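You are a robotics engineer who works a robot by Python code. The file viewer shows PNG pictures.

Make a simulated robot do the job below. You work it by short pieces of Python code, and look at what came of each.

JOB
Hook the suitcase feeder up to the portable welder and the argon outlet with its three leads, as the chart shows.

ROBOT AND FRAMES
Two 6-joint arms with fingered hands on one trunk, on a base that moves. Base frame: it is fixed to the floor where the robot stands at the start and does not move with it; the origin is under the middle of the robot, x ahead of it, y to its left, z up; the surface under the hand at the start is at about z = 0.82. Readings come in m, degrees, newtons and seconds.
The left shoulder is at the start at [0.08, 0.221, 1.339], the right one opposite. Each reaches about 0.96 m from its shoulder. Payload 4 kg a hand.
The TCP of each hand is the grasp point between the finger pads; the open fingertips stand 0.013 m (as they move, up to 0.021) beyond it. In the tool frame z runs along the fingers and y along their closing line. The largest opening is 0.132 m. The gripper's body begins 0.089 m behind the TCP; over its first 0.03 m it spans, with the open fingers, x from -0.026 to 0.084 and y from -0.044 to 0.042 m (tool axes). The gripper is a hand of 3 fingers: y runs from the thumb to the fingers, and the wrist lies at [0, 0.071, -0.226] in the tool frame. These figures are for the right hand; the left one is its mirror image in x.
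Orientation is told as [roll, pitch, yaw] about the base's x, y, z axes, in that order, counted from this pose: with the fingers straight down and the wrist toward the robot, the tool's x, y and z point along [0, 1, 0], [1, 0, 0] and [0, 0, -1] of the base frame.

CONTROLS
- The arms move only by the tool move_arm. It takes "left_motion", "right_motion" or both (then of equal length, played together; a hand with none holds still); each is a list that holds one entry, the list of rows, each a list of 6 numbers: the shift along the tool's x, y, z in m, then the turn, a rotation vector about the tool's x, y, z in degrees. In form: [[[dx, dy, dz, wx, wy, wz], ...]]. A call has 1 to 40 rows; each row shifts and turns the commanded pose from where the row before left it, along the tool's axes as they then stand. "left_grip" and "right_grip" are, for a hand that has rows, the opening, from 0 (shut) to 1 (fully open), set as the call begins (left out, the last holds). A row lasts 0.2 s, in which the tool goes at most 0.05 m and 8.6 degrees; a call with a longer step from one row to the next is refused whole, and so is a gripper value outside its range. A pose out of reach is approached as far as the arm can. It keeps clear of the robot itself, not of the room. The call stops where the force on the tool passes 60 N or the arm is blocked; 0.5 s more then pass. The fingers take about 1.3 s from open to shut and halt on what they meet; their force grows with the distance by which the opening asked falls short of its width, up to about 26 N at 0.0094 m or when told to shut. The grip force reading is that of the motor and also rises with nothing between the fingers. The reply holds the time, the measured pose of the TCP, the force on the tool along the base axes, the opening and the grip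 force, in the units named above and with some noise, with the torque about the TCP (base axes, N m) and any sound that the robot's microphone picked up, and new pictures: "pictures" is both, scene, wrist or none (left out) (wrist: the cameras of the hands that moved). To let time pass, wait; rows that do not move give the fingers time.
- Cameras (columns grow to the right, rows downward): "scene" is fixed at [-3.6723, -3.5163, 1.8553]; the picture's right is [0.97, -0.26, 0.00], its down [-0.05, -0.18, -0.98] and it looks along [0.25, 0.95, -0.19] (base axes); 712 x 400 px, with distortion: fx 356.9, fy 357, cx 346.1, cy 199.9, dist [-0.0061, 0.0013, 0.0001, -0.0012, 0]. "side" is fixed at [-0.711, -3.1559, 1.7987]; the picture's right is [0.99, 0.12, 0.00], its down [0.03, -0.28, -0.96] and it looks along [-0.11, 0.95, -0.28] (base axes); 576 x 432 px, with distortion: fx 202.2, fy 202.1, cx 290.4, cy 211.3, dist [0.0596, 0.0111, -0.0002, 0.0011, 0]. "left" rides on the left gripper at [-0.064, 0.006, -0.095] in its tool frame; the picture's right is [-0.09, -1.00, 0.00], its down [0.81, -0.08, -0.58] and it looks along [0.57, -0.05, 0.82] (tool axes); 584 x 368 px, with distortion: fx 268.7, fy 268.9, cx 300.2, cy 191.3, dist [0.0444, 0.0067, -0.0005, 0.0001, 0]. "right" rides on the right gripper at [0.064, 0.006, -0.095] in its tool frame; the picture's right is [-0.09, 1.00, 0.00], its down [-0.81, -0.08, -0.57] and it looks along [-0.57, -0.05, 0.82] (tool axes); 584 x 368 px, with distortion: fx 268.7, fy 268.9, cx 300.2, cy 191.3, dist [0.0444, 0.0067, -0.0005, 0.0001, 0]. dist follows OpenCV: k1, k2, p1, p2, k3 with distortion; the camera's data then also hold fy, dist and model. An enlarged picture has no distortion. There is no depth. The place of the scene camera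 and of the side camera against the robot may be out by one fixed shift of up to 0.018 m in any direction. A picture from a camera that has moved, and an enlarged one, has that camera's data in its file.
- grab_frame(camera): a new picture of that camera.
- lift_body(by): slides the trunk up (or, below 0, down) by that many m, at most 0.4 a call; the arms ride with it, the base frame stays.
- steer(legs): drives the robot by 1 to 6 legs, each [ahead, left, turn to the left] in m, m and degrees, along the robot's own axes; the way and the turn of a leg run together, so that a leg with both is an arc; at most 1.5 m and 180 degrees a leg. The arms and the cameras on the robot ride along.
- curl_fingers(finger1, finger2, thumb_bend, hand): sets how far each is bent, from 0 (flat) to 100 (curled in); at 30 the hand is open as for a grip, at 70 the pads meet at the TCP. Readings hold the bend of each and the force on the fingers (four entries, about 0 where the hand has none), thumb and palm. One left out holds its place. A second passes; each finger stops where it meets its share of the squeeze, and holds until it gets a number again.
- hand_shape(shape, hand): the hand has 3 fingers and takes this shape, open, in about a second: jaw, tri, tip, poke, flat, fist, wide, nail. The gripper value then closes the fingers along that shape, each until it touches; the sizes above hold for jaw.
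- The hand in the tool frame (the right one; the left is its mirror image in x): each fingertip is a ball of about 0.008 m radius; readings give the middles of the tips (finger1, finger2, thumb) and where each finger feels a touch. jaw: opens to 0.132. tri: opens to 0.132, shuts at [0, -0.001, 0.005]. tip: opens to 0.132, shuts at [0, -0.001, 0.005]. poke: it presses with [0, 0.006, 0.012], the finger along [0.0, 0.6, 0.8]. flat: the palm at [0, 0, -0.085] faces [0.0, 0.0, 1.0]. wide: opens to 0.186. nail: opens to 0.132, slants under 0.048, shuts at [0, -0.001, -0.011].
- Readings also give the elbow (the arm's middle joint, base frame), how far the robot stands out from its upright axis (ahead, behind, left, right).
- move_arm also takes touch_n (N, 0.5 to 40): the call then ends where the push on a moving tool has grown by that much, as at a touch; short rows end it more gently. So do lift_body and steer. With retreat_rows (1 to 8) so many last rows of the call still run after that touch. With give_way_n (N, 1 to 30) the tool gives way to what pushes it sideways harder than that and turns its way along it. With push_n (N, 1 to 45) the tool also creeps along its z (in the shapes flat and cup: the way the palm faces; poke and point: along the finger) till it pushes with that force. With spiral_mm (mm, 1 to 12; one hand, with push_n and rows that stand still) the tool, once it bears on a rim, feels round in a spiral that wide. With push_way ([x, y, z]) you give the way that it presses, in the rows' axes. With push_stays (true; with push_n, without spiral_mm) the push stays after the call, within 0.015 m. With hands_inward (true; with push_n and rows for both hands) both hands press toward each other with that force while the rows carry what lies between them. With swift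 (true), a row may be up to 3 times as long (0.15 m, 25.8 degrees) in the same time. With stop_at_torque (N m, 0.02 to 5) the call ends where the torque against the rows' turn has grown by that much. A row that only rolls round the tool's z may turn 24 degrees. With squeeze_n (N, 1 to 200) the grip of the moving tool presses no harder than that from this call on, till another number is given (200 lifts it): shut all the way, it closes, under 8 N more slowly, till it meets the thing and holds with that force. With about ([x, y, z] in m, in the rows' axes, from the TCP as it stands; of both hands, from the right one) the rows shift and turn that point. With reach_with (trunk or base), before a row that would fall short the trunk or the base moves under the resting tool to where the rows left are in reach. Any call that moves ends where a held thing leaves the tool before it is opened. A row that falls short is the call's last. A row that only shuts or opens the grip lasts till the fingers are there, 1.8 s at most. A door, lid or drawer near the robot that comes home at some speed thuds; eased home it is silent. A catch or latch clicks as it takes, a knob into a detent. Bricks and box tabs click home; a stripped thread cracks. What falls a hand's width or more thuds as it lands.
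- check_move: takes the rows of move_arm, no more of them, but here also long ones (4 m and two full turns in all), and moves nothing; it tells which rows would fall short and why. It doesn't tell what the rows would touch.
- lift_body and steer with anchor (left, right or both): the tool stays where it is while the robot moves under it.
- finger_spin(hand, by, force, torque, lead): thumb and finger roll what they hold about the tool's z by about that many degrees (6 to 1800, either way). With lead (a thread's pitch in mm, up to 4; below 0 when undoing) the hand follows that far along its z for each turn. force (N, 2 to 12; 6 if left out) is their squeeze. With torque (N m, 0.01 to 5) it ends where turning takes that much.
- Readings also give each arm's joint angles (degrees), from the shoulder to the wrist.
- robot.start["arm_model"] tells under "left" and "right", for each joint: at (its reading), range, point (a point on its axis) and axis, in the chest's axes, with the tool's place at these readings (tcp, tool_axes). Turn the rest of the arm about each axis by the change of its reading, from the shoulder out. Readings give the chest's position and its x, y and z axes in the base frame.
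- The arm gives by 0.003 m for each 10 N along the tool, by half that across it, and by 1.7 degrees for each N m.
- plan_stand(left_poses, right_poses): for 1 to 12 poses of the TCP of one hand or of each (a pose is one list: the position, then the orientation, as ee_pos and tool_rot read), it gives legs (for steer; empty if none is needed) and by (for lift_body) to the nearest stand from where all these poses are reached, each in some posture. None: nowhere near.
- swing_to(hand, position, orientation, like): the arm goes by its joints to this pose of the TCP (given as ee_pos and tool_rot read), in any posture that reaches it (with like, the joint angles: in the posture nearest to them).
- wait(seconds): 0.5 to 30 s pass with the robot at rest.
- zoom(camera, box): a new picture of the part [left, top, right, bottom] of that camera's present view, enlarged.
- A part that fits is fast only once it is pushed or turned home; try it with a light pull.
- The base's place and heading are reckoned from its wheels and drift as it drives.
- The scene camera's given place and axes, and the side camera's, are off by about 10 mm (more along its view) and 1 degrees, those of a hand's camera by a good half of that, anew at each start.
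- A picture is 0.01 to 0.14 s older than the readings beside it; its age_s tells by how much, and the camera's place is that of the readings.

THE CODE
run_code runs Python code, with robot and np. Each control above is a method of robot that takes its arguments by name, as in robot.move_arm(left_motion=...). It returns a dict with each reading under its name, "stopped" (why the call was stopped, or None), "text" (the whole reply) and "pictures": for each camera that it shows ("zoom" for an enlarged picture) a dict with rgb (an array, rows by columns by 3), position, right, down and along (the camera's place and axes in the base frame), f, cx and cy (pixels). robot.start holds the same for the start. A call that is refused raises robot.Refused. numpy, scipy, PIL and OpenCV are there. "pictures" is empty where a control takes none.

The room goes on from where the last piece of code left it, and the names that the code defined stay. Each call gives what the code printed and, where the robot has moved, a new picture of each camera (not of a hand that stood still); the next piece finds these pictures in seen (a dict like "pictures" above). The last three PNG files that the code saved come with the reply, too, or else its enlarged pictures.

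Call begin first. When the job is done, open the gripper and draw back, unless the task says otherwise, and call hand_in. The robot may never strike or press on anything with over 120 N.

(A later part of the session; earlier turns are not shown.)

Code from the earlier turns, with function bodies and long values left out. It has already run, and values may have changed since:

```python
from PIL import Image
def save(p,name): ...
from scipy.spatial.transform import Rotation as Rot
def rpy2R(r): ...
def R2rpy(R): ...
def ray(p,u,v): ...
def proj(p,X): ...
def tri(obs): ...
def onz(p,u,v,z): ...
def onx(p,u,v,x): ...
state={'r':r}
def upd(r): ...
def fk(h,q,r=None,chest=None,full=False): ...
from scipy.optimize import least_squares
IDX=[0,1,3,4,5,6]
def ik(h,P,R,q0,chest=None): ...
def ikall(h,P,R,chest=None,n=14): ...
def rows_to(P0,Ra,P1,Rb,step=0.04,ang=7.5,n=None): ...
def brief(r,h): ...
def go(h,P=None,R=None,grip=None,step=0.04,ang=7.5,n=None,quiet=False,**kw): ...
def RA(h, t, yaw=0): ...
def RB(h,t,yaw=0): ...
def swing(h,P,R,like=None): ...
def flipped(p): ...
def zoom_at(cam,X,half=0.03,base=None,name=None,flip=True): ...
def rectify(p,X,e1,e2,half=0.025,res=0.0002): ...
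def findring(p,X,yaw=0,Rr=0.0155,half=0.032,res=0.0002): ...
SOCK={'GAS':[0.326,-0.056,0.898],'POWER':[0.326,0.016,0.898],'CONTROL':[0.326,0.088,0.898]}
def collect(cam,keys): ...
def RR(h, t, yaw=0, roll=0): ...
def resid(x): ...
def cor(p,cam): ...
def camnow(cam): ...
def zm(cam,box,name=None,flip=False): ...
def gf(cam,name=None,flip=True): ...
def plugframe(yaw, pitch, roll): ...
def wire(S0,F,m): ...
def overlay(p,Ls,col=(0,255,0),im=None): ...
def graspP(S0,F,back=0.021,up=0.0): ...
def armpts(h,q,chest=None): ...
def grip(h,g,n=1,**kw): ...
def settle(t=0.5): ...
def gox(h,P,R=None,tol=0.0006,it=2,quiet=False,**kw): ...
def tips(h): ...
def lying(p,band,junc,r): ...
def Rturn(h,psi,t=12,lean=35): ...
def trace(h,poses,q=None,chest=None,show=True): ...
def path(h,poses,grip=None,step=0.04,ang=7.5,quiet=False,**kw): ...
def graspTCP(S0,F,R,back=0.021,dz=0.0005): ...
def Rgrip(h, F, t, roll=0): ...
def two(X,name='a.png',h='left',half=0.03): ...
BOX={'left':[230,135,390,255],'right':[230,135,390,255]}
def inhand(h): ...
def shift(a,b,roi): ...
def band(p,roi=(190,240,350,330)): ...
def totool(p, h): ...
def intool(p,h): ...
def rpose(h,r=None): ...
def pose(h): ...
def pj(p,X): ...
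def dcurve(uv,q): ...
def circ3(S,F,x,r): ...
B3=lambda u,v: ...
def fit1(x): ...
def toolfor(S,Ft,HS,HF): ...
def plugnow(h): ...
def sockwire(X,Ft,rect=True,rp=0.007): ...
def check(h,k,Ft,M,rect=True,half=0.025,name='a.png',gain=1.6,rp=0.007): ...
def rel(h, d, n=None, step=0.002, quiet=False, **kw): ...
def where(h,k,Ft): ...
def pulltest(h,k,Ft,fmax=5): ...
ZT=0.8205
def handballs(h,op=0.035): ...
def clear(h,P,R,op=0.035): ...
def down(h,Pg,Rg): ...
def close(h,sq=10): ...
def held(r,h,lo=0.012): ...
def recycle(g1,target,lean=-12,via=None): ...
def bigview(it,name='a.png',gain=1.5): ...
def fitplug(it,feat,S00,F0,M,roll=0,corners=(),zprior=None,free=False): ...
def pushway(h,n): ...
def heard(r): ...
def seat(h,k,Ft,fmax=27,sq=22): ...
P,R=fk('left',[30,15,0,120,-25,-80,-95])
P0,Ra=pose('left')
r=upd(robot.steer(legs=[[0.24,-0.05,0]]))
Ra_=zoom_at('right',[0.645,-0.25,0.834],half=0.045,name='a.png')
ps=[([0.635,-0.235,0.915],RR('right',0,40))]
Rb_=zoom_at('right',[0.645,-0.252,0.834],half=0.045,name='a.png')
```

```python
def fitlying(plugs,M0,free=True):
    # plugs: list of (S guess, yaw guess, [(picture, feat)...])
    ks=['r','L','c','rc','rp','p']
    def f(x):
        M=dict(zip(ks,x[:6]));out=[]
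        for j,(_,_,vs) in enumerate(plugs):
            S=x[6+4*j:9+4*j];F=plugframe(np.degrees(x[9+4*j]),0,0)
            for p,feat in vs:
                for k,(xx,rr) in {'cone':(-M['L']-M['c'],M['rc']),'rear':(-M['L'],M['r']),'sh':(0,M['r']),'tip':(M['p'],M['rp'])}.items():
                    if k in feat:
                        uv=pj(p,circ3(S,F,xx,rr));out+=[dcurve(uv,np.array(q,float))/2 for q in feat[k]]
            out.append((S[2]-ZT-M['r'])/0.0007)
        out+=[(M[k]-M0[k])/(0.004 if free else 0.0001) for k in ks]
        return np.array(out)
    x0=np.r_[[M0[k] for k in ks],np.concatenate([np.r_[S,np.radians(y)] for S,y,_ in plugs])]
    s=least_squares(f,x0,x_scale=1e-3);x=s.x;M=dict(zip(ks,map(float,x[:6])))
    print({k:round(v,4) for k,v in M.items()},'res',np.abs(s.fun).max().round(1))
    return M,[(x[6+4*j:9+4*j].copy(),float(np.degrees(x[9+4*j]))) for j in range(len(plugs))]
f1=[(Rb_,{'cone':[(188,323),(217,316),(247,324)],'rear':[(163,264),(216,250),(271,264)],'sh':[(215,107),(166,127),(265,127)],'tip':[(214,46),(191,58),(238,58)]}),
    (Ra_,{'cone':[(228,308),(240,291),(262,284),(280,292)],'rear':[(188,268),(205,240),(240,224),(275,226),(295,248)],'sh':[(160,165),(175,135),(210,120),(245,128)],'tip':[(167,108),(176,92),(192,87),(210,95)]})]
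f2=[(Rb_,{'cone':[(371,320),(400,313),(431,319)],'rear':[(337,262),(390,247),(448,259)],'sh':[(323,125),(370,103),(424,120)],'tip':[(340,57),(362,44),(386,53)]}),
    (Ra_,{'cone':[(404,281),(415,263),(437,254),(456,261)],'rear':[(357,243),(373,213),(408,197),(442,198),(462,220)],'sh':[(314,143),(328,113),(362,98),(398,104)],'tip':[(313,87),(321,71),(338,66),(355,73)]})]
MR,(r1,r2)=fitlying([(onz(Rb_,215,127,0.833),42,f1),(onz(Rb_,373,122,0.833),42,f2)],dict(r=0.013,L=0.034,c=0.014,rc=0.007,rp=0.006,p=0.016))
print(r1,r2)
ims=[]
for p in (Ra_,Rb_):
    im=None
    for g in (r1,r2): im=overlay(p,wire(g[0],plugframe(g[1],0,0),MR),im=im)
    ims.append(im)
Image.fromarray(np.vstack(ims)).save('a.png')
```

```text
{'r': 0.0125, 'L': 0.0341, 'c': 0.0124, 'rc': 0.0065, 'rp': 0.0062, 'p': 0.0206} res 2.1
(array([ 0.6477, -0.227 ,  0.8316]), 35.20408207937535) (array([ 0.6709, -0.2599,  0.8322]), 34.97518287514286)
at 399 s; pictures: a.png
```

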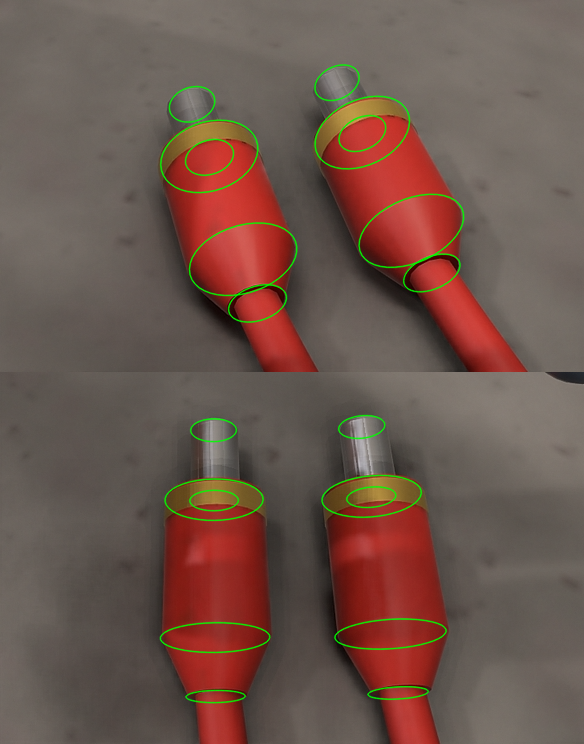

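```python
F=plugframe(r1[1],0,0);Rg=Rgrip('right',F,13,3);Pg=graspTCP(r1[0],F,Rg,back=0.019,dz=0.001)
print(Pg,clear('right',Pg,Rg,0.045));trace('right',[(Pg,Rg)])
left_=F[:,1]
r=gox('right',Pg+0.0055*left_+[0,0,0.024],Rg,grip=0.3,step=0.02);print(r['right_fingertips'])
r=rel('right',[0,0,-0.026],step=0.002,touch_n=4);r=settle();print(r['right_finger forces'],pose('right')[0])
z=zoom_at('right',r1[0]-0.018*F[:,0]-0.01*left_,half=0.04,name='a.png')
```

```text
[ 0.6315 -0.2388  0.8372] [(0.047, 10, 'outlets'), (0.0504, 15, 'outlets'), (0.0591, 11, 'outlets')]
[ 0.631 -0.239  0.837] [ -6.  25.  50. -34. -51. -98.] 0.0 el [ 0.24 -0.25  1.18] wr [ 0.556 -0.22   1.06 ]
right t 402.2 pos [0.6276, -0.2341, 0.8616] rot [-13.0, -2.8, 125.3] F [-0.1, -0.4, 0.8] T [0.0, 0.0, 0.01] open 0.0384 gf 0.0 q [-6.3, 21.8, 0.0, 59.9, -32.3, -56.3, -101.9] stopped None
  >> right joints allow a turn about the tool's z of: [70.0, -40.0]
  >> stops so far: 1
[[0.0118, 0.028, 0.0066], [-0.0121, 0.0282, 0.0067], [0.0001, -0.0288, 0.0043]]
right t 405.2 pos [0.6277, -0.2327, 0.8366] rot [-13.0, -2.8, 125.3] F [0.1, -0.2, 0.6] T [-0.04, -0.01, -0.01] open 0.0384 gf 0.1 q [-6.4, 23.7, 0.0, 52.5, -34.6, -51.8, -98.1] stopped None
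  >> right joints allow a turn about the tool's z of: [50.0, -40.0]
  >> stops so far: 1
[0.4, 0.0, 0.0, 0.0, 0.9, 0.0] [ 0.6286 -0.2344  0.8363]
at 406 s; pictures: scene, right, side, a.png
```

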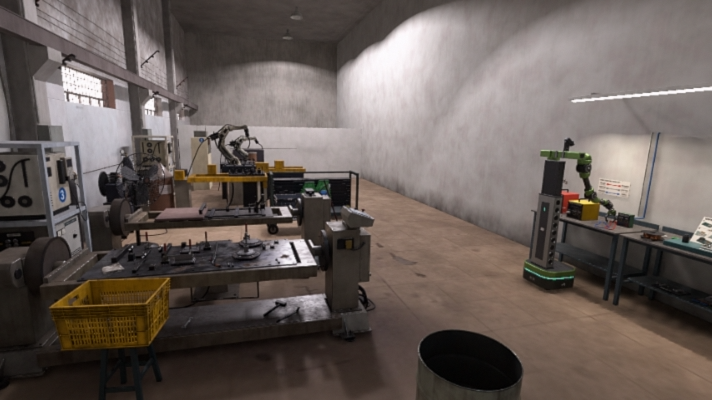

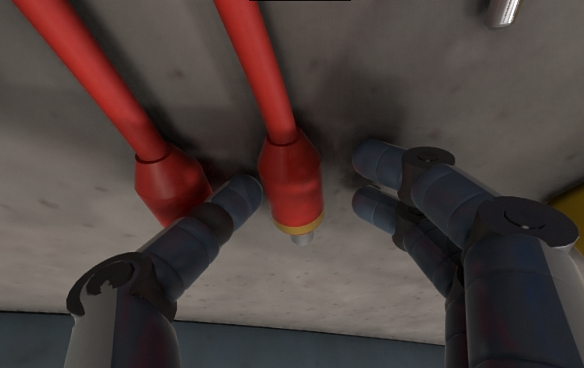

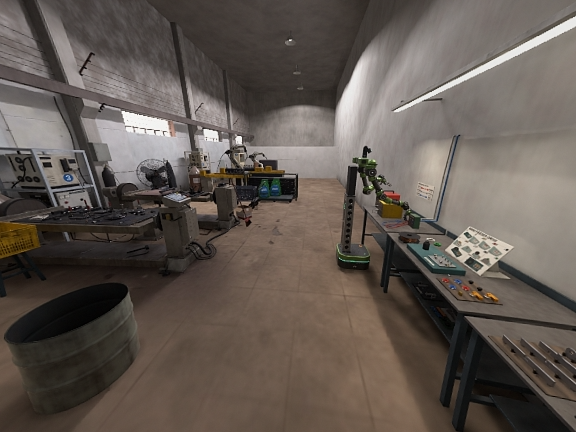

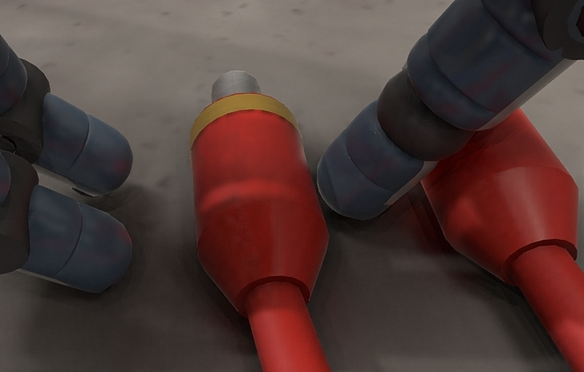

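```python
rel('right',-0.004*left_+[0,0,0.0004],step=0.001,quiet=True)
r=close('right');Pcl,Rcl=pose('right')
r=rel('right',[0,0,0.007],quiet=True);print(r['right_opening'],r['stopped'])
r=grip('right',0.0,n=3,squeeze_n=15);r=settle(1);print(r['right_opening'],r['right_finger forces'],r['right_contact_force'],r['right_fingertips'])
BOX['right']=[215,122,400,262]
it=intool(inhand('right'),'right');bigview(it,gain=2.0)
```

```text
closed 0.0201 [5.8, 6.0, 0.1, 0.1, 10.2, 0.0] [-1.4, -0.3, 2.8] None
0.0196 None
0.0203 [6.8, 7.4, 0.0, 0.0, 14.0, 0.0] [-0.5, 0.5, -0.7] [[0.0125, 0.0169, 0.0053], [-0.0122, 0.0167, 0.004], [0.0001, -0.0191, 0.0037]]
at 413 s; pictures: scene, right, side, a.png
```

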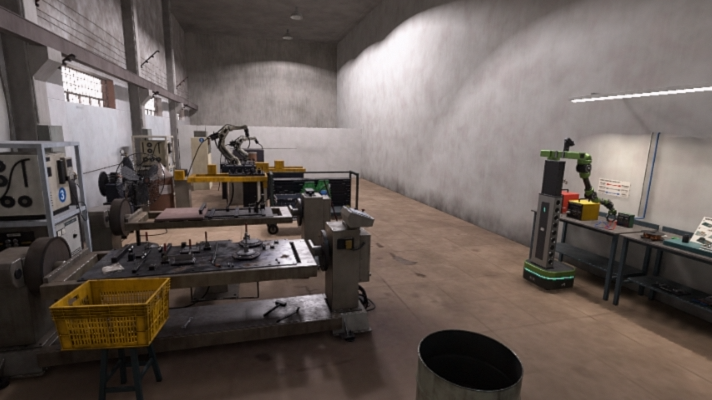

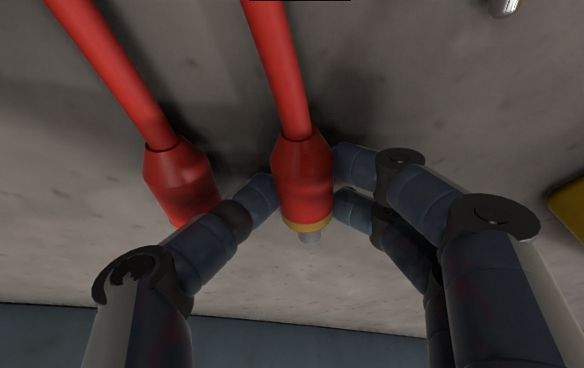

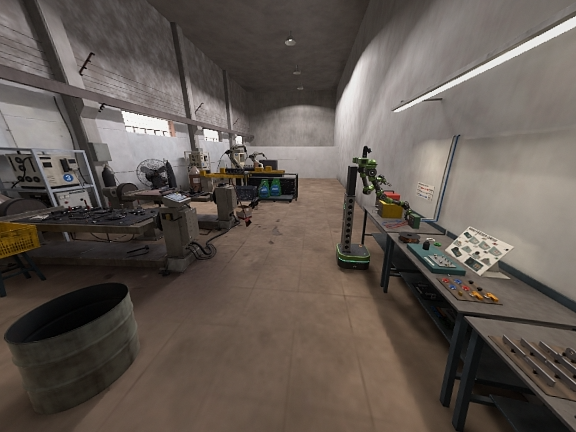

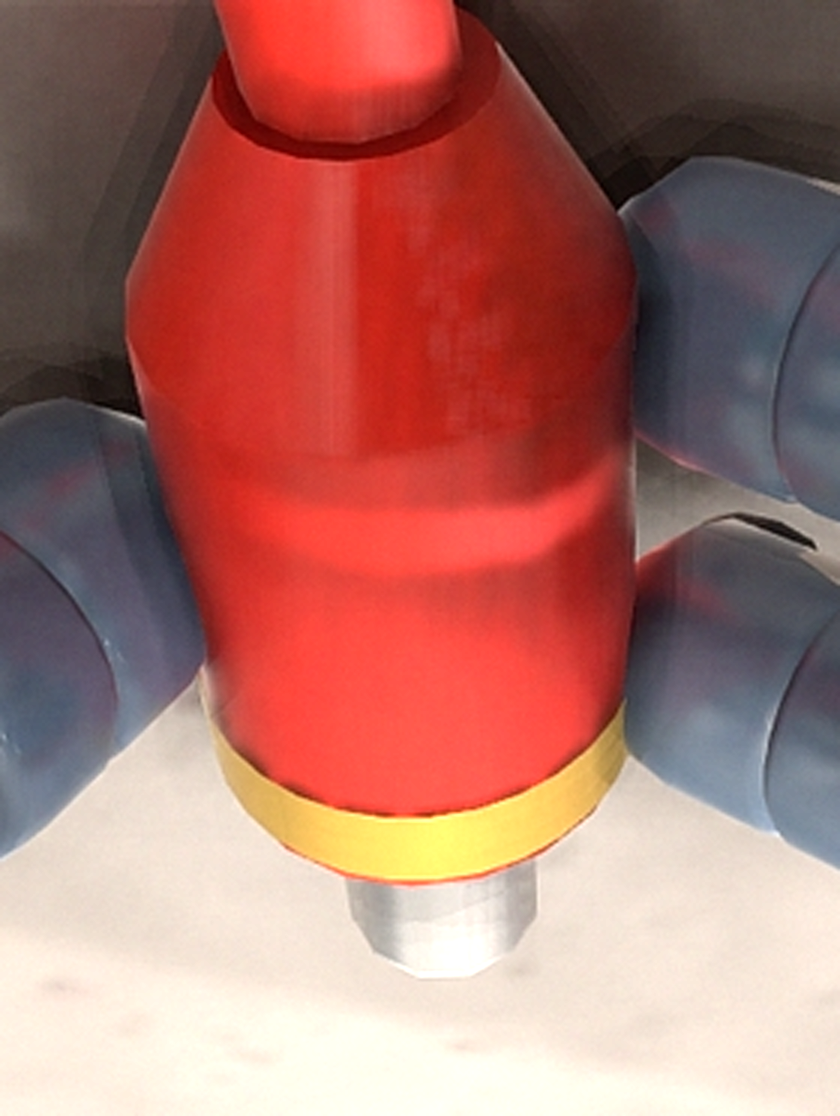

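```python
def fitplug2(it,feat,S00,F0,M,zprior=None):
    def f(x):
        S=x[:3];F=F0@Rot.from_euler('ZY',x[3:5]).as_matrix();r=x[5];k=r/M['r'];out=[]
        for key,(xx,rr) in {'cone':(-M['L']-M['c'],M['rc']),'rear':(-M['L'],M['r']),'sh':(0,M['r']),'tip':(M['p'],M['rp'])}.items():
            if key in feat:
                uv=pj(it,circ3(S,F,xx*k,rr*k));out+=[dcurve(uv,q)/1.5 for q in feat[key]]
        out+=[(r-M['r'])/0.00015,x[4]/0.1]
        if zprior: out.append(zprior(S,F))
        return np.array(out)
    s=least_squares(f,np.r_[S00,0,0,M['r']],x_scale=[1e-3]*3+[.02]*2+[1e-3])
    x=s.x;F=F0@Rot.from_euler('ZY',x[3:5]).as_matrix();print(x[:3],np.degrees(x[3:5]),x[5],'axis',F[:,0],'res',np.abs(s.fun).max().round(1))
    return x[:3].copy(),F
feat={'cone':[B3(213,90),B3(245,138),B3(335,160),B3(440,137),B3(499,60)],
      'rear':[B3(126,305),B3(165,400),B3(340,460),B3(470,448),B3(590,375),B3(636,280)],
      'sh':[B3(290,850),B3(350,877),B3(420,886),B3(500,872),B3(580,825)],
      'tip':[B3(352,925),B3(385,962),B3(445,978),B3(505,958),B3(537,915)]}
HS,HF=fitplug2(it,feat,Rcl.T@(r1[0]-Pcl),Rcl.T@F,MR)
print('axis height at closing',(Pcl+Rcl@(HS-0.018*HF[:,0]))[2],'front ball behind shoulder',(HS-np.array([-0.012,0.017,0.0045]))@HF[:,0])
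Image.fromarray(overlay(it,wire(HS,HF,MR))).save('a.png')
b0=band(it,(200,220,380,310));print(b0)
```

```text
[-0.0171 -0.0017  0.0076] [-0.7505 -0.8693] 0.01254349609287162 axis [-0.9776 -0.0128  0.2102] res 0.9
axis height at closing 0.83331892026421 front ball behind shoulder 0.005847767855157055
(np.float64(294.3), np.float64(273.5), 2551)
at 413 s; pictures: a.png
```

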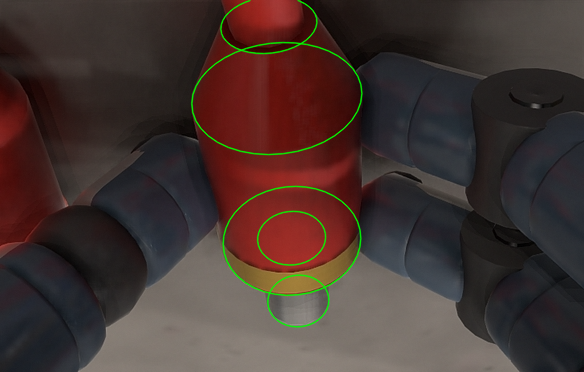

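```python
def views(name='c.png',sb=[570,195,640,240],db=[365,195,430,240]):
    a=robot.zoom(camera='scene',box=sb)['pictures']['zoom']['rgb'];b=robot.zoom(camera='side',box=db)['pictures']['zoom']['rgb']
    W=max(a.shape[1],b.shape[1]);Image.fromarray(np.vstack([np.pad(i,((0,0),(0,W-i.shape[1]),(0,0))) for i in (a,b)])).save(name)
def st(h,r):
    b=band(inhand(h),(190,220,390,330));print(r[h+'_ee_pos'],r[h+'_opening'],r[h+'_contact_force'],r[h+'_ft_torque'],b,r['stopped'],heard(r));return b
ps=[([0.62,-0.24,0.89],Rgrip('right',plugframe(36,0,0),13,3)),([0.58,-0.235,0.94],Rgrip('right',plugframe(42,-5,0),13,0)),([0.53,-0.23,0.97],Rgrip('right',plugframe(48,-10,0),13,0))]
print(trace('right',ps),[clear('right',*p,0.02)[0] for p in ps])
for p in ps:
    r=go('right',*p,step=0.012,ang=4,quiet=True);b=st('right',r)
    if not held(r,'right'): break
views()
```

```text
[ 0.62 -0.24  0.89] [  -6.   20.   68.  -30.  -61. -107.] 0.0 el [ 0.21 -0.25  1.17] wr [ 0.544 -0.222  1.113]
[ 0.58  -0.235  0.94 ] [  -5.    9.   90.  -25.  -62. -116.] 0.0 el [ 0.14 -0.26  1.14] wr [ 0.481 -0.229  1.154]
[ 0.53 -0.23  0.97] [  -3.   -1.  105.  -16.  -62. -124.] 0.0 el [ 0.08 -0.27  1.13] wr [ 0.418 -0.248  1.178]
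1.4653017166098996e-09 [(0.0516, 15, 'outlets'), (0.0631, 10, 'outlets'), (0.0721, 10, 'outlets')]
[0.6198, -0.2391, 0.8935] 0.0203 [1.1, 0.7, -1.1] [0.01, -0.05, 0.0] (np.float64(294.5), np.float64(273.6), 2612) None []
[0.578, -0.2355, 0.9392] 0.0203 [0.6, 1.5, -1.6] [0.02, 0.0, 0.01] (np.float64(295.1), np.float64(273.5), 2637) None []
[0.5276, -0.2292, 0.9687] 0.0203 [0.1, -0.5, -0.9] [0.03, -0.03, 0.0] (np.float64(295.5), np.float64(273.7), 2718) None []
at 418 s; pictures: scene, right, side, c.png
```

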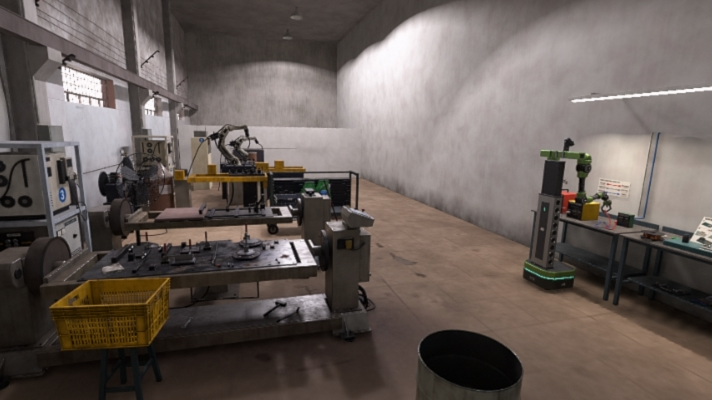

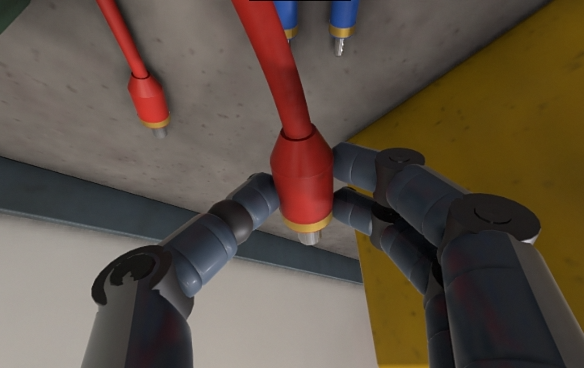

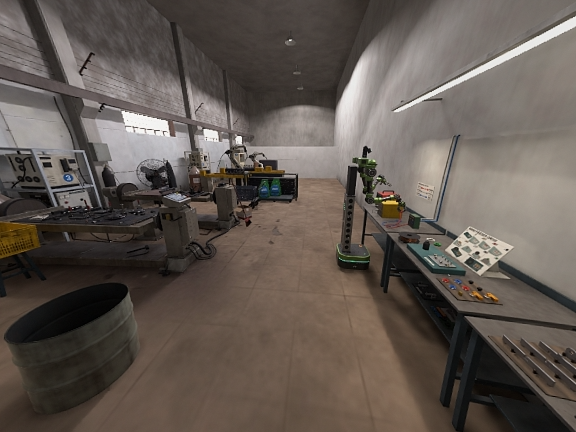

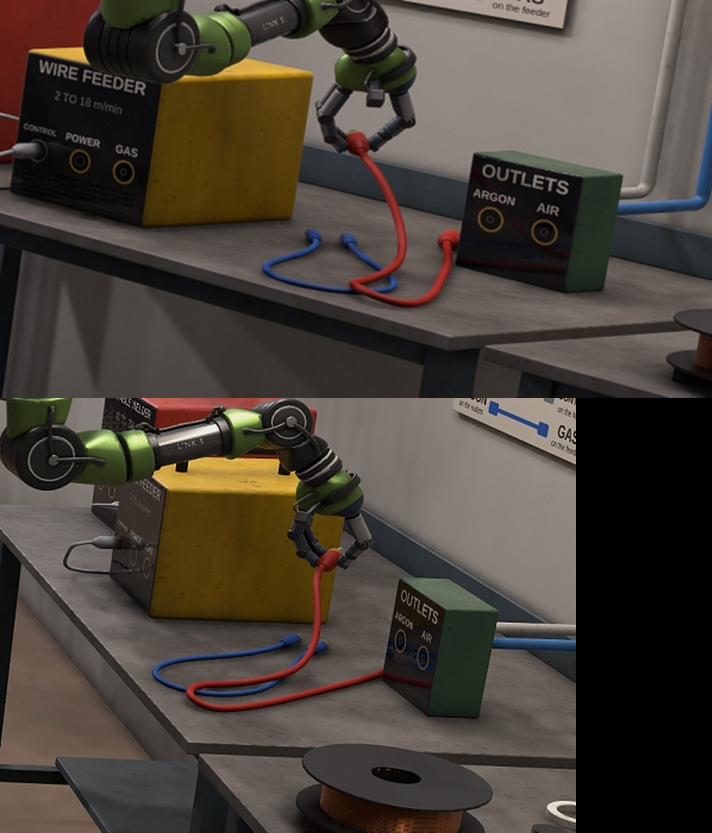

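```python
r=upd(robot.steer(legs=[[-0.13,0.0,0]]));st('right',r)
if held(r,'right'):
    r=upd(robot.steer(legs=[[-0.13,0.03,0]]));st('right',r)
print(r['robot x, y, heading'])
views()
```

```text
[0.4025, -0.2308, 0.9688] 0.0203 [-0.4, 0.5, -1.0] [-0.03, 0.0, 0.0] (np.float64(293.6), np.float64(291.3), 11156) None []
[0.2745, -0.2023, 0.9699] 0.0203 [0.3, 0.5, -1.1] [0.02, 0.01, 0.01] (np.float64(283.8), np.float64(290.7), 12226) None []
[-0.2896, -0.0158, -0.7]
at 422 s; pictures: scene, right, left, side, c.png
```

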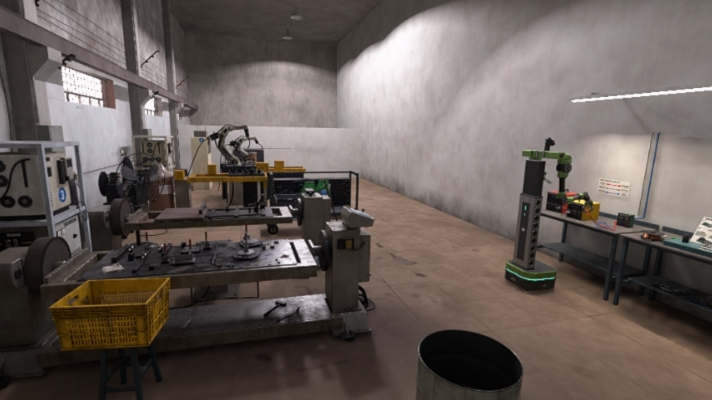

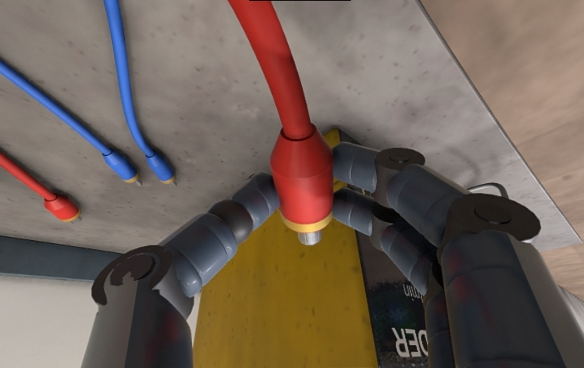

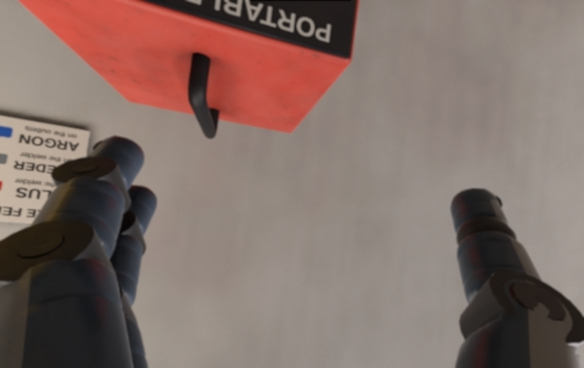

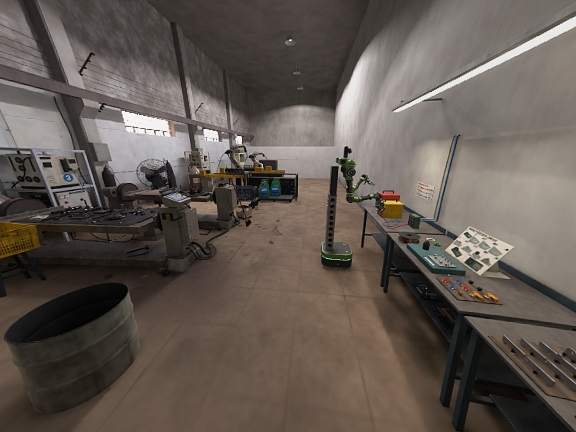

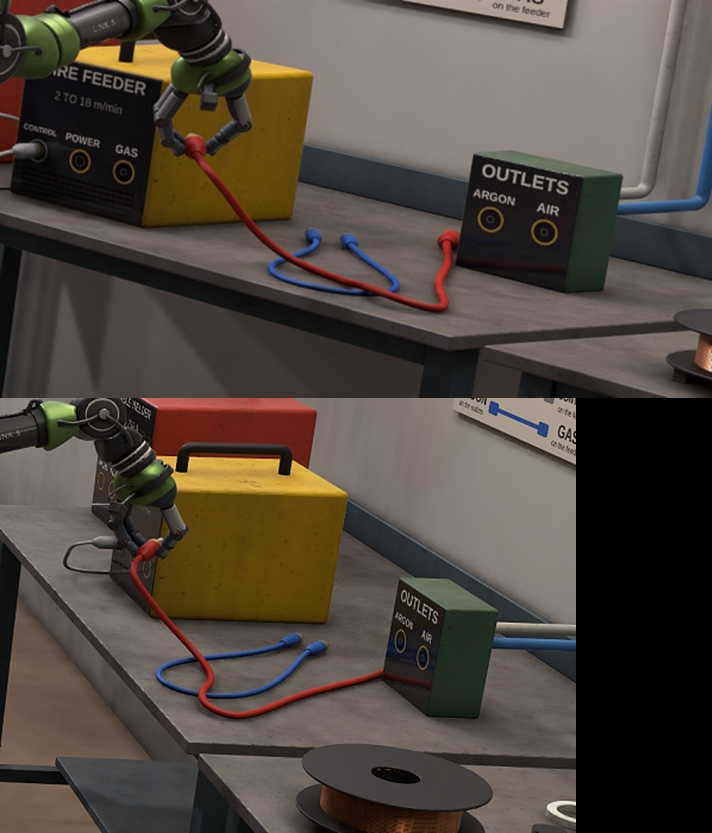

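```python
r=go('right',[0.235,-0.15,0.95],Rgrip('right',plugframe(25,-5,0),13,5),step=0.012,ang=4,quiet=True);st('right',r)
r=upd(robot.steer(legs=[[0,0.09,0]]));st('right',r);print(r['robot x, y, heading'])
Ft=plugframe(0,0,0);n_=Ft[:,0]
def tool_round(h,S,Ft,HS,HF,lean):
    # round pin: choose the roll so that the hand leans by 'lean' degrees toward -y (right)
    best=None
    for a in np.arange(-90,90,0.5):
        Fr=Ft@Rot.from_euler('x',a,degrees=True).as_matrix();P,R=toolfor(S,Fr,HS,HF)
        up=Ft.T@(-R[:,2]);e=abs(np.degrees(np.arctan2(-up[1],up[2]))-lean)
        if best is None or e<best[0]: best=(e,P,R)
    return best[1],best[2]
P1,R1_=tool_round('right',SOCK['POWER']-0.062*n_,Ft,HS,HF,18);P2,_=tool_round('right',SOCK['POWER'],Ft,HS,HF,18)
print(trace('right',[(P1,R1_),(P2,R1_)]),clear('right',P2,R1_,0.02))
r=go('right',P1,R1_,step=0.012,ang=4,quiet=True);st('right',r)
ps=[([0.2,0.40,1.08],RR('left',40,-20)),([0.19,0.24,0.96],RR('left',35,-62))]
w=trace('left',ps)
if w<0.01: path('left',ps)
gf('left','a.png');gf('right','b.png');views()
```

```text
[0.234, -0.1486, 0.9521] 0.0203 [0.8, 0.5, -1.5] [0.02, -0.04, 0.07] (np.float64(248.1), np.float64(287.2), 8336) None []
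[0.2345, -0.0604, 0.952] 0.0199 [0.5, -0.6, -0.7] [0.02, -0.01, 0.03] (np.float64(295.6), np.float64(271.0), 3280) None []
[-0.2865, 0.0714, -0.9]
[0.244 0.012 0.9  ] [-22.   9.  86. -25. -93. -65.] 0.0 el [-0.12 -0.12  1.14] wr [0.196 0.012 1.131]
[0.306 0.012 0.9  ] [-20.  18.  73. -25. -89. -66.] 0.0 el [-0.07 -0.1   1.16] wr [0.258 0.012 1.131]
1.5404422589303382e-14 [(-0.0028, 0, 'feeder'), (-0.0028, 1, 'feeder'), (-0.0005, 14, 'feeder')]
[0.2423, 0.0136, 0.8994] 0.0194 [0.8, -0.9, -0.2] [-0.02, -0.06, 0.07] (np.float64(293.8), np.float64(271.7), 2641) None []
[0.2  0.4  1.08] [  21.  -15.  132.  -11.  -63. -115.] 0.0 el [-0.26  0.27  1.14] wr [0.039 0.383 1.253]
[0.19 0.24 0.96] [   6.  -17.  114.   13.  -48. -149.] 0.0 el [-0.28  0.29  1.14] wr [0.067 0.321 1.145]
left t 431.6 pos [0.1889, 0.2397, 0.9626] rot [35.1, 0.2, -152.2] F [-0.3, -0.5, 0.3] T [-0.01, -0.02, 0.0] open 0.1315 gf 0.2 q [6.8, -17.1, 0.0, 114.9, 13.3, -47.9, -149.5] stopped None
  >> left joints allow a turn about the tool's z of: [10.0, -100.0]
  >> stops so far: 1
at 432 s; pictures: scene, right, left, side, a.png, b.png, c.png
```

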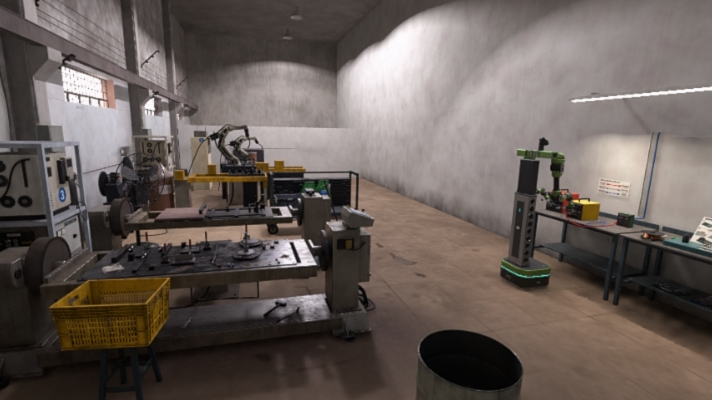

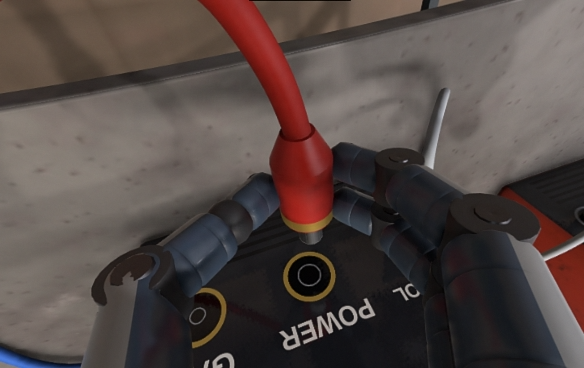

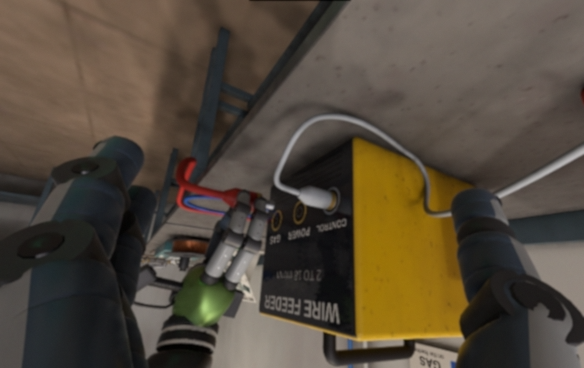

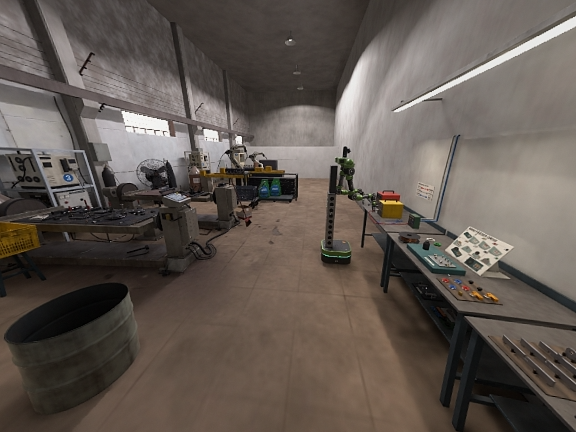

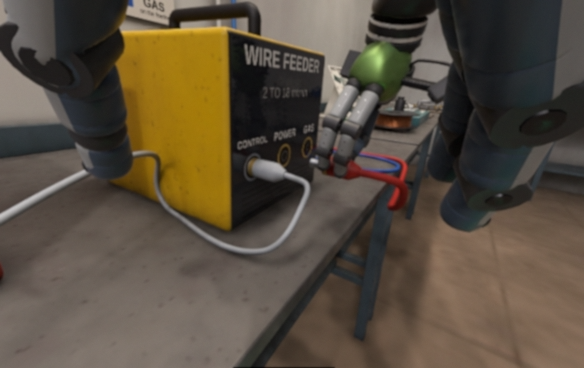

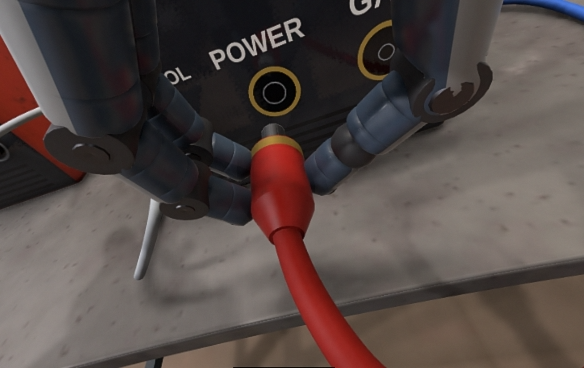

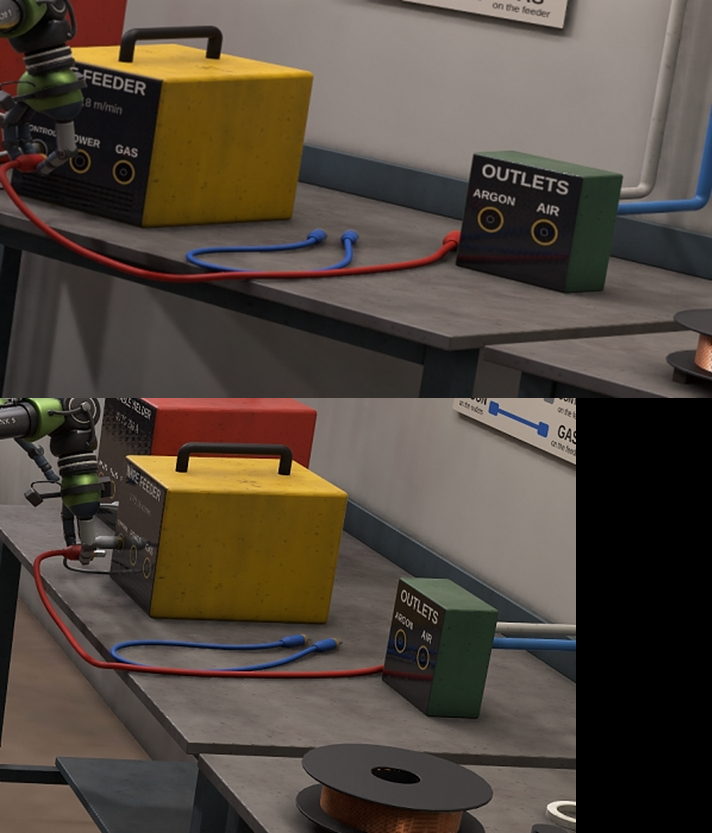

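```python
def sockfix(k,yaw=0,cams=('right','left')):
    obs=[]
    for c in cams:
        z=zoom_at(c,SOCK[k],half=0.035)
        if z is None: continue
        o,im=findring(z,SOCK[k],yaw=yaw)
        if o:
            d=o['X']-z['position'];Xs=z['position']+d*0.0312/np.mean(o['d'])
            print(c,k,'on plane',((o['X']-SOCK[k])*1000).round(1),'dia',np.round(o['d'],4),'n',o['n'],round(o['score'],2),'by size',((Xs-SOCK[k])*1000).round(1))
            obs.append((z,*pj(z,o['X'])[0]))
    if len(obs)==2:
        X,e=tri(obs);print('tri',X,((X-SOCK[k])*1000).round(1),e);return X
X=sockfix('POWER')
it=intool(inhand('right'),'right')
Image.fromarray(overlay(it,wire(HS,HF,MR))).save('a.png')
```

```text
right POWER on plane [ 0.  -2.7  2.6] dia [0.0307 0.0307] n 72 0.71 by size [ 2.8 -2.4  1.3]
left POWER on plane [ 0.  -1.7 -0.7] dia [0.031  0.0321] n 60 0.41 by size [-2.2  2.   0.4]
tri [0.3254 0.0095 0.8964] [ 1.1 -2.5  0.4] [0.0015, 0.0015]
at 432 s; pictures: a.png
```

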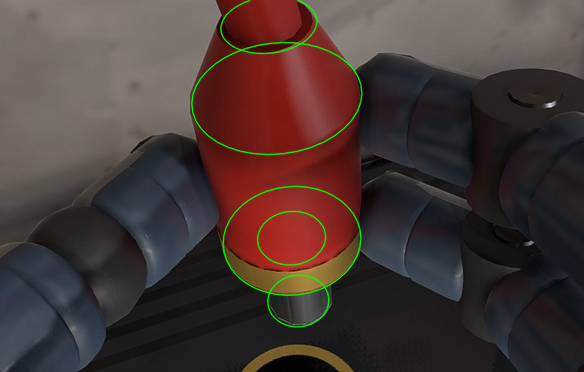

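```python
SOCK0={k:np.array(v).copy() for k,v in SOCK.items()}
SOCK['POWER']=SOCK['POWER']+[0.0028,-0.0024,0.0013]
P1,R1_=tool_round('right',SOCK['POWER']-0.027*n_,Ft,HS,HF,18)
gox('right',P1,R1_,step=0.008)
zs=check('right','POWER',Ft,MR,rect=False,rp=0.00725,gain=1.3)
```

```text
right t 435.1 pos [0.2815, 0.0101, 0.9013] rot [-12.3, -17.9, 90.8] F [-0.2, 0.3, -0.3] T [-0.02, -0.03, 0.06] open 0.0194 gf 15.3 q [-20.5, 13.5, 0.0, 79.8, -24.4, -91.2, -65.9] stopped None
  >> right joints allow a turn about the tool's z of: [250.0, -90.0]
  >> stops so far: 1
plug [0.2999 0.0101 0.897 ] offset in socket frame [-0.0066  0.0005 -0.0002]
at 435 s; pictures: scene, right, side, a.png
```

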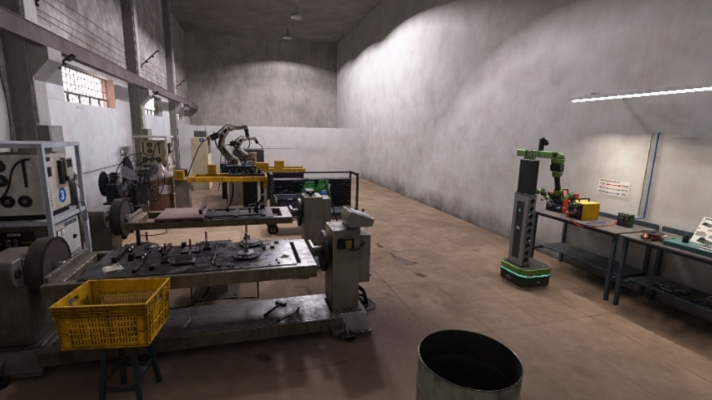

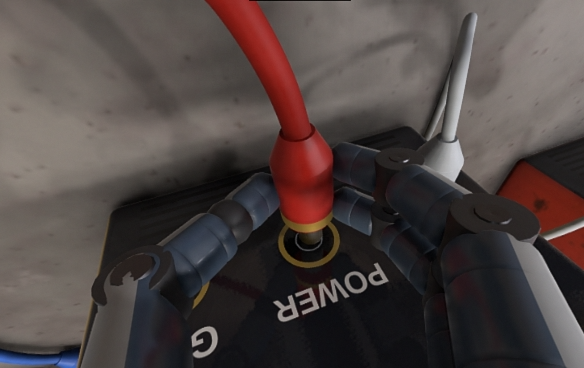

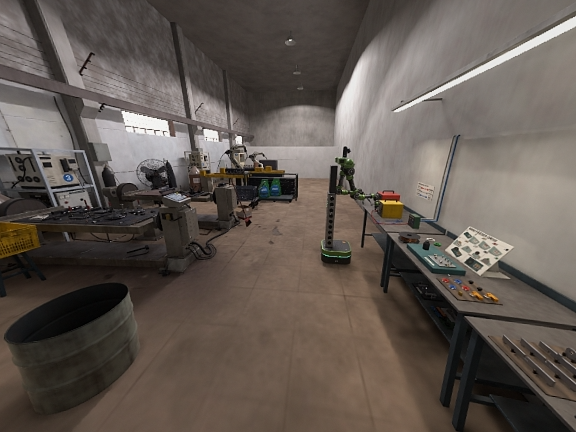

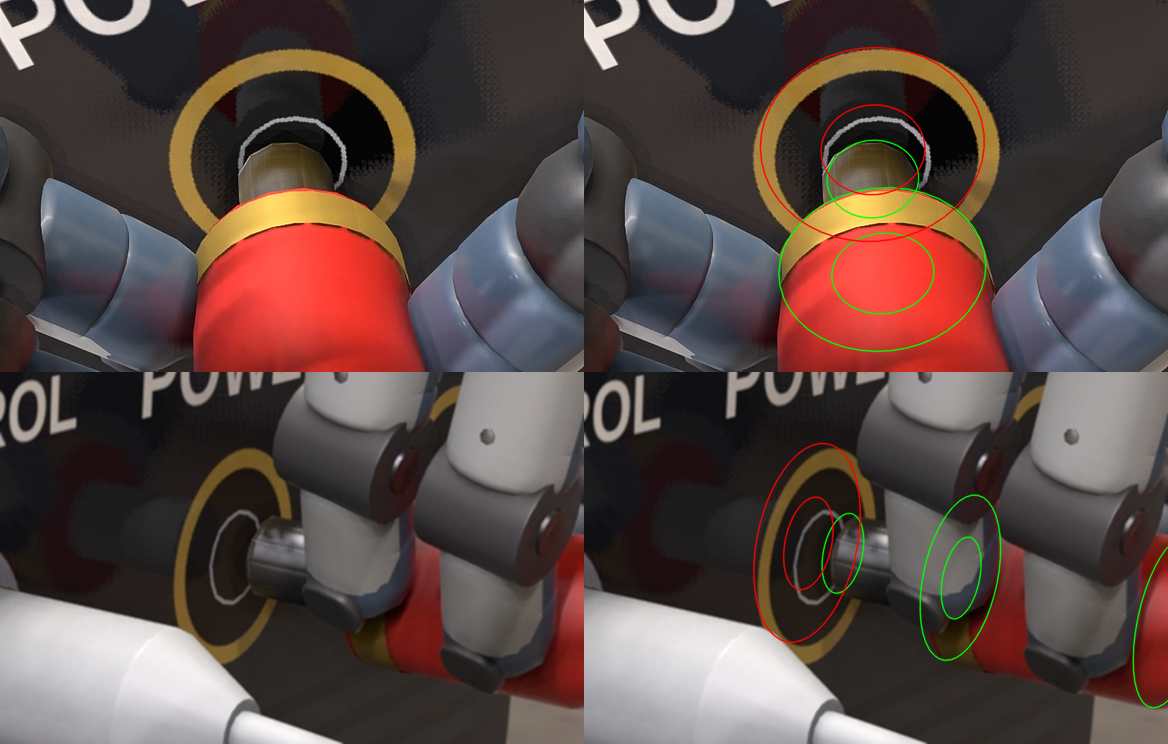

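```python
SOCK['POWER']=SOCK['POWER']+[0,0.0001,-0.002]
rel('right',[0,-0.0004,-0.0018],quiet=True);where('right','POWER',Ft)
r=rel('right',0.016*n_,step=0.0015,touch_n=6);r=settle();brief(r,'right');where('right','POWER',Ft);print(r['right_finger forces'])
zs=check('right','POWER',Ft,MR,rect=False,rp=0.00725,gain=1.3)
```

```text
shoulder offset mm [-26.4   0.3   0.3]
right t 438.5 pos [0.2971, 0.0112, 0.8997] rot [-12.3, -17.9, 90.6] F [1.9, -0.7, -1.3] T [-0.01, -0.07, -0.03] open 0.0197 gf 15.0 q [-19.9, 15.8, 0.0, 76.4, -24.4, -89.9, -65.9] stopped stopped in row 11 (right hand): the force on the tool changed by as much as was asked; the commanded pose now lies on the row's line, as far along as the tool got
  >> right joints allow a turn about the tool's z of: [250.0, -90.0]
  >> stops so far: 1
  >> stopped in row 11 (right hand): the force on the tool changed by as much as was asked; the commanded pose now lies on the row's line, as far along as the tool got
right t 439.0 pos [0.2971, 0.0113, 0.8996] rot [-12.3, -17.9, 90.6] F [2.5, -2.0, -1.6] T [0.0, -0.04, 0.01] open 0.0197 gf 14.8 q [-19.9, 15.8, 0.0, 76.4, -24.4, -89.9, -65.9] stopped None
  >> stops so far: 1
shoulder offset mm [-11.5   1.9   1. ]
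[6.1, 7.3, 0.0, 0.0, 15.6, 0.0]
plug [0.3157 0.0116 0.8962] offset in socket frame [0.0092 0.0019 0.0009]
at 439 s; pictures: scene, right, side, a.png
```

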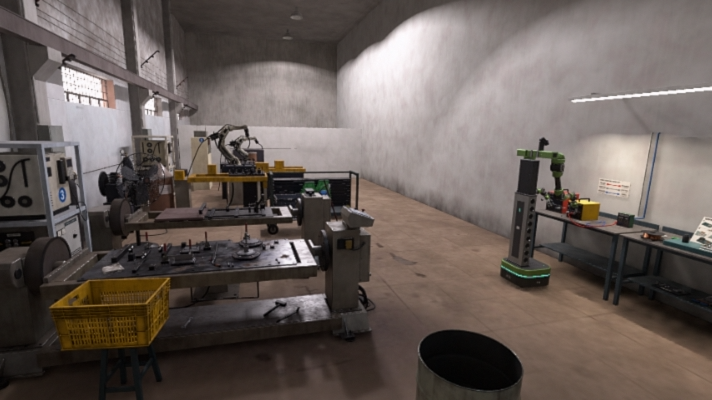

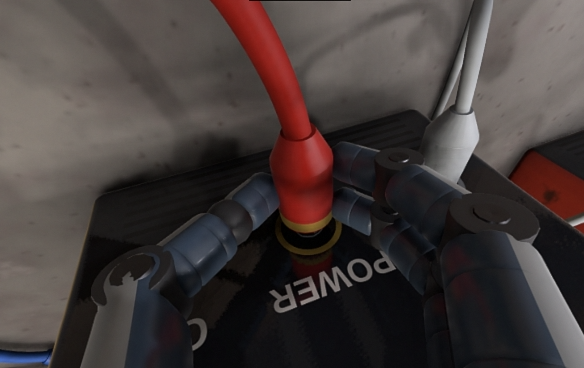

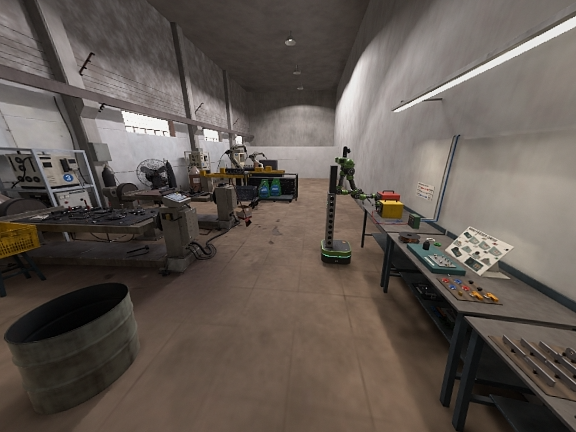

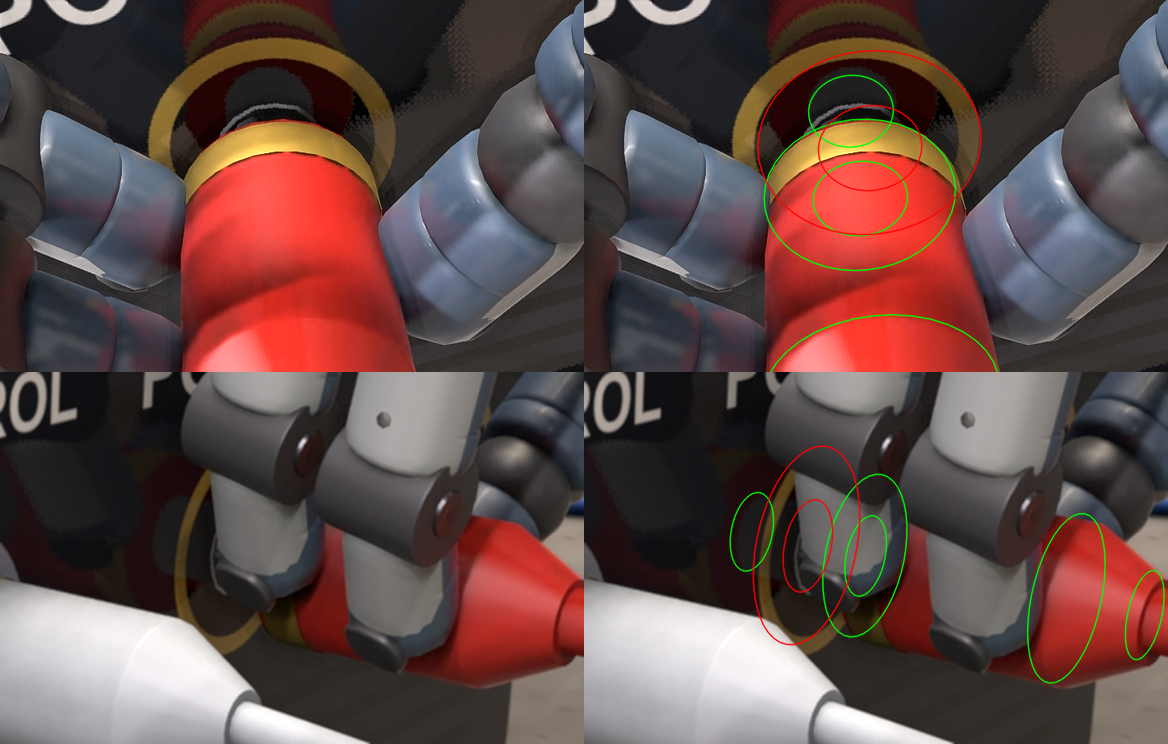

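```python
def seat(h,k,Ft,M,fmax=27,sq=22):
    n=Ft[:,0];firm=False
    for i in range(16):
        F=np.array(state['r'][h+'_contact_force']);lat=F-(F@n)*n
        r=rel(h,0.002*n+np.clip(lat*0.00012,-0.0004,0.0004)*(np.linalg.norm(lat)>2),step=0.001,quiet=True)
        F=np.array(r[h+'_contact_force']);print(F,r[h+'_ft_torque'],r[h+'_opening'],r[h+'_finger forces'][:2],heard(r),r['stopped'],end=' ');o=where(h,k,Ft)
        if heard(r) or r['stopped'] or -F@n>fmax: break
        if -F@n>8 and o[0]<-M['p']+0.002: print('on rim?');break
        if not firm and o[0]>-M['p']+0.005:
            grip(h,0.0,n=2,squeeze_n=sq);firm=True
    return r
r=seat('right','POWER',Ft,MR)
zs=check('right','POWER',Ft,MR,rect=False,rp=0.00725,gain=1.3)
```

```text
[-1.  -1.  -0.7] [0.01, -0.05, 0.05] 0.0197 [6.3, 8.0] [] None shoulder offset mm [-11.7  -0.8  -0.5]
[-3.5 -2.4 -1.4] [-0.02, 0.02, -0.04] 0.0198 [9.7, 10.9] [] None shoulder offset mm [-10.4  -0.6  -0.6]
[-4.4  0.  -1.2] [0.0, -0.04, 0.04] 0.0198 [9.8, 11.9] [] None shoulder offset mm [-7.4  0.3 -0.5]
[-4.5 -0.1 -0.8] [0.04, 0.01, 0.05] 0.0198 [9.9, 12.1] [] None shoulder offset mm [-7.   0.3 -0.5]
[-8.7 -0.9 -0.9] [-0.03, 0.0, 0.01] 0.0202 [10.2, 12.0] [] None shoulder offset mm [-7.8  0.3 -0.7]
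[-10.9   0.   -0.2] [0.0, 0.04, 0.04] 0.0202 [10.2, 12.5] [] None shoulder offset mm [-7.1  0.5 -0.6]
[-13.4   0.9   0.7] [-0.04, -0.01, 0.08] 0.02 [10.4, 12.4] [] None shoulder offset mm [-5.6 -0.4 -0.8]
[-14.7  -0.1  -0.3] [0.01, 0.0, 0.08] 0.02 [10.6, 12.4] [] None shoulder offset mm [-4.7 -0.2 -0.5]
[-16.4  -0.9   2. ] [0.0, -0.02, 0.08] 0.0201 [11.0, 15.2] [] None shoulder offset mm [-1.3 -0.7 -0.5]
[-18.4  -0.7   1.9] [0.02, -0.01, 0.13] 0.0201 [10.8, 17.9] [] None shoulder offset mm [-0.8 -0.6 -0.2]
[-20.3  -0.7   1. ] [0.0, 0.04, 0.14] 0.0203 [10.7, 19.7] [] None shoulder offset mm [-0.8 -0.6 -0.2]
[-23.9  -1.2   2.7] [0.03, 0.05, 0.23] 0.0203 [10.7, 23.4] [] None shoulder offset mm [-0.9 -0.6 -0.4]
[-28.5  -0.6   2.7] [-0.01, 0.03, 0.28] 0.0203 [10.8, 27.4] [] None shoulder offset mm [-1.  -0.3 -2. ]
plug [0.3262 0.0094 0.8932] offset in socket frame [ 0.0197 -0.0002 -0.0023]
at 449 s; pictures: scene, right, left, side, a.png
```

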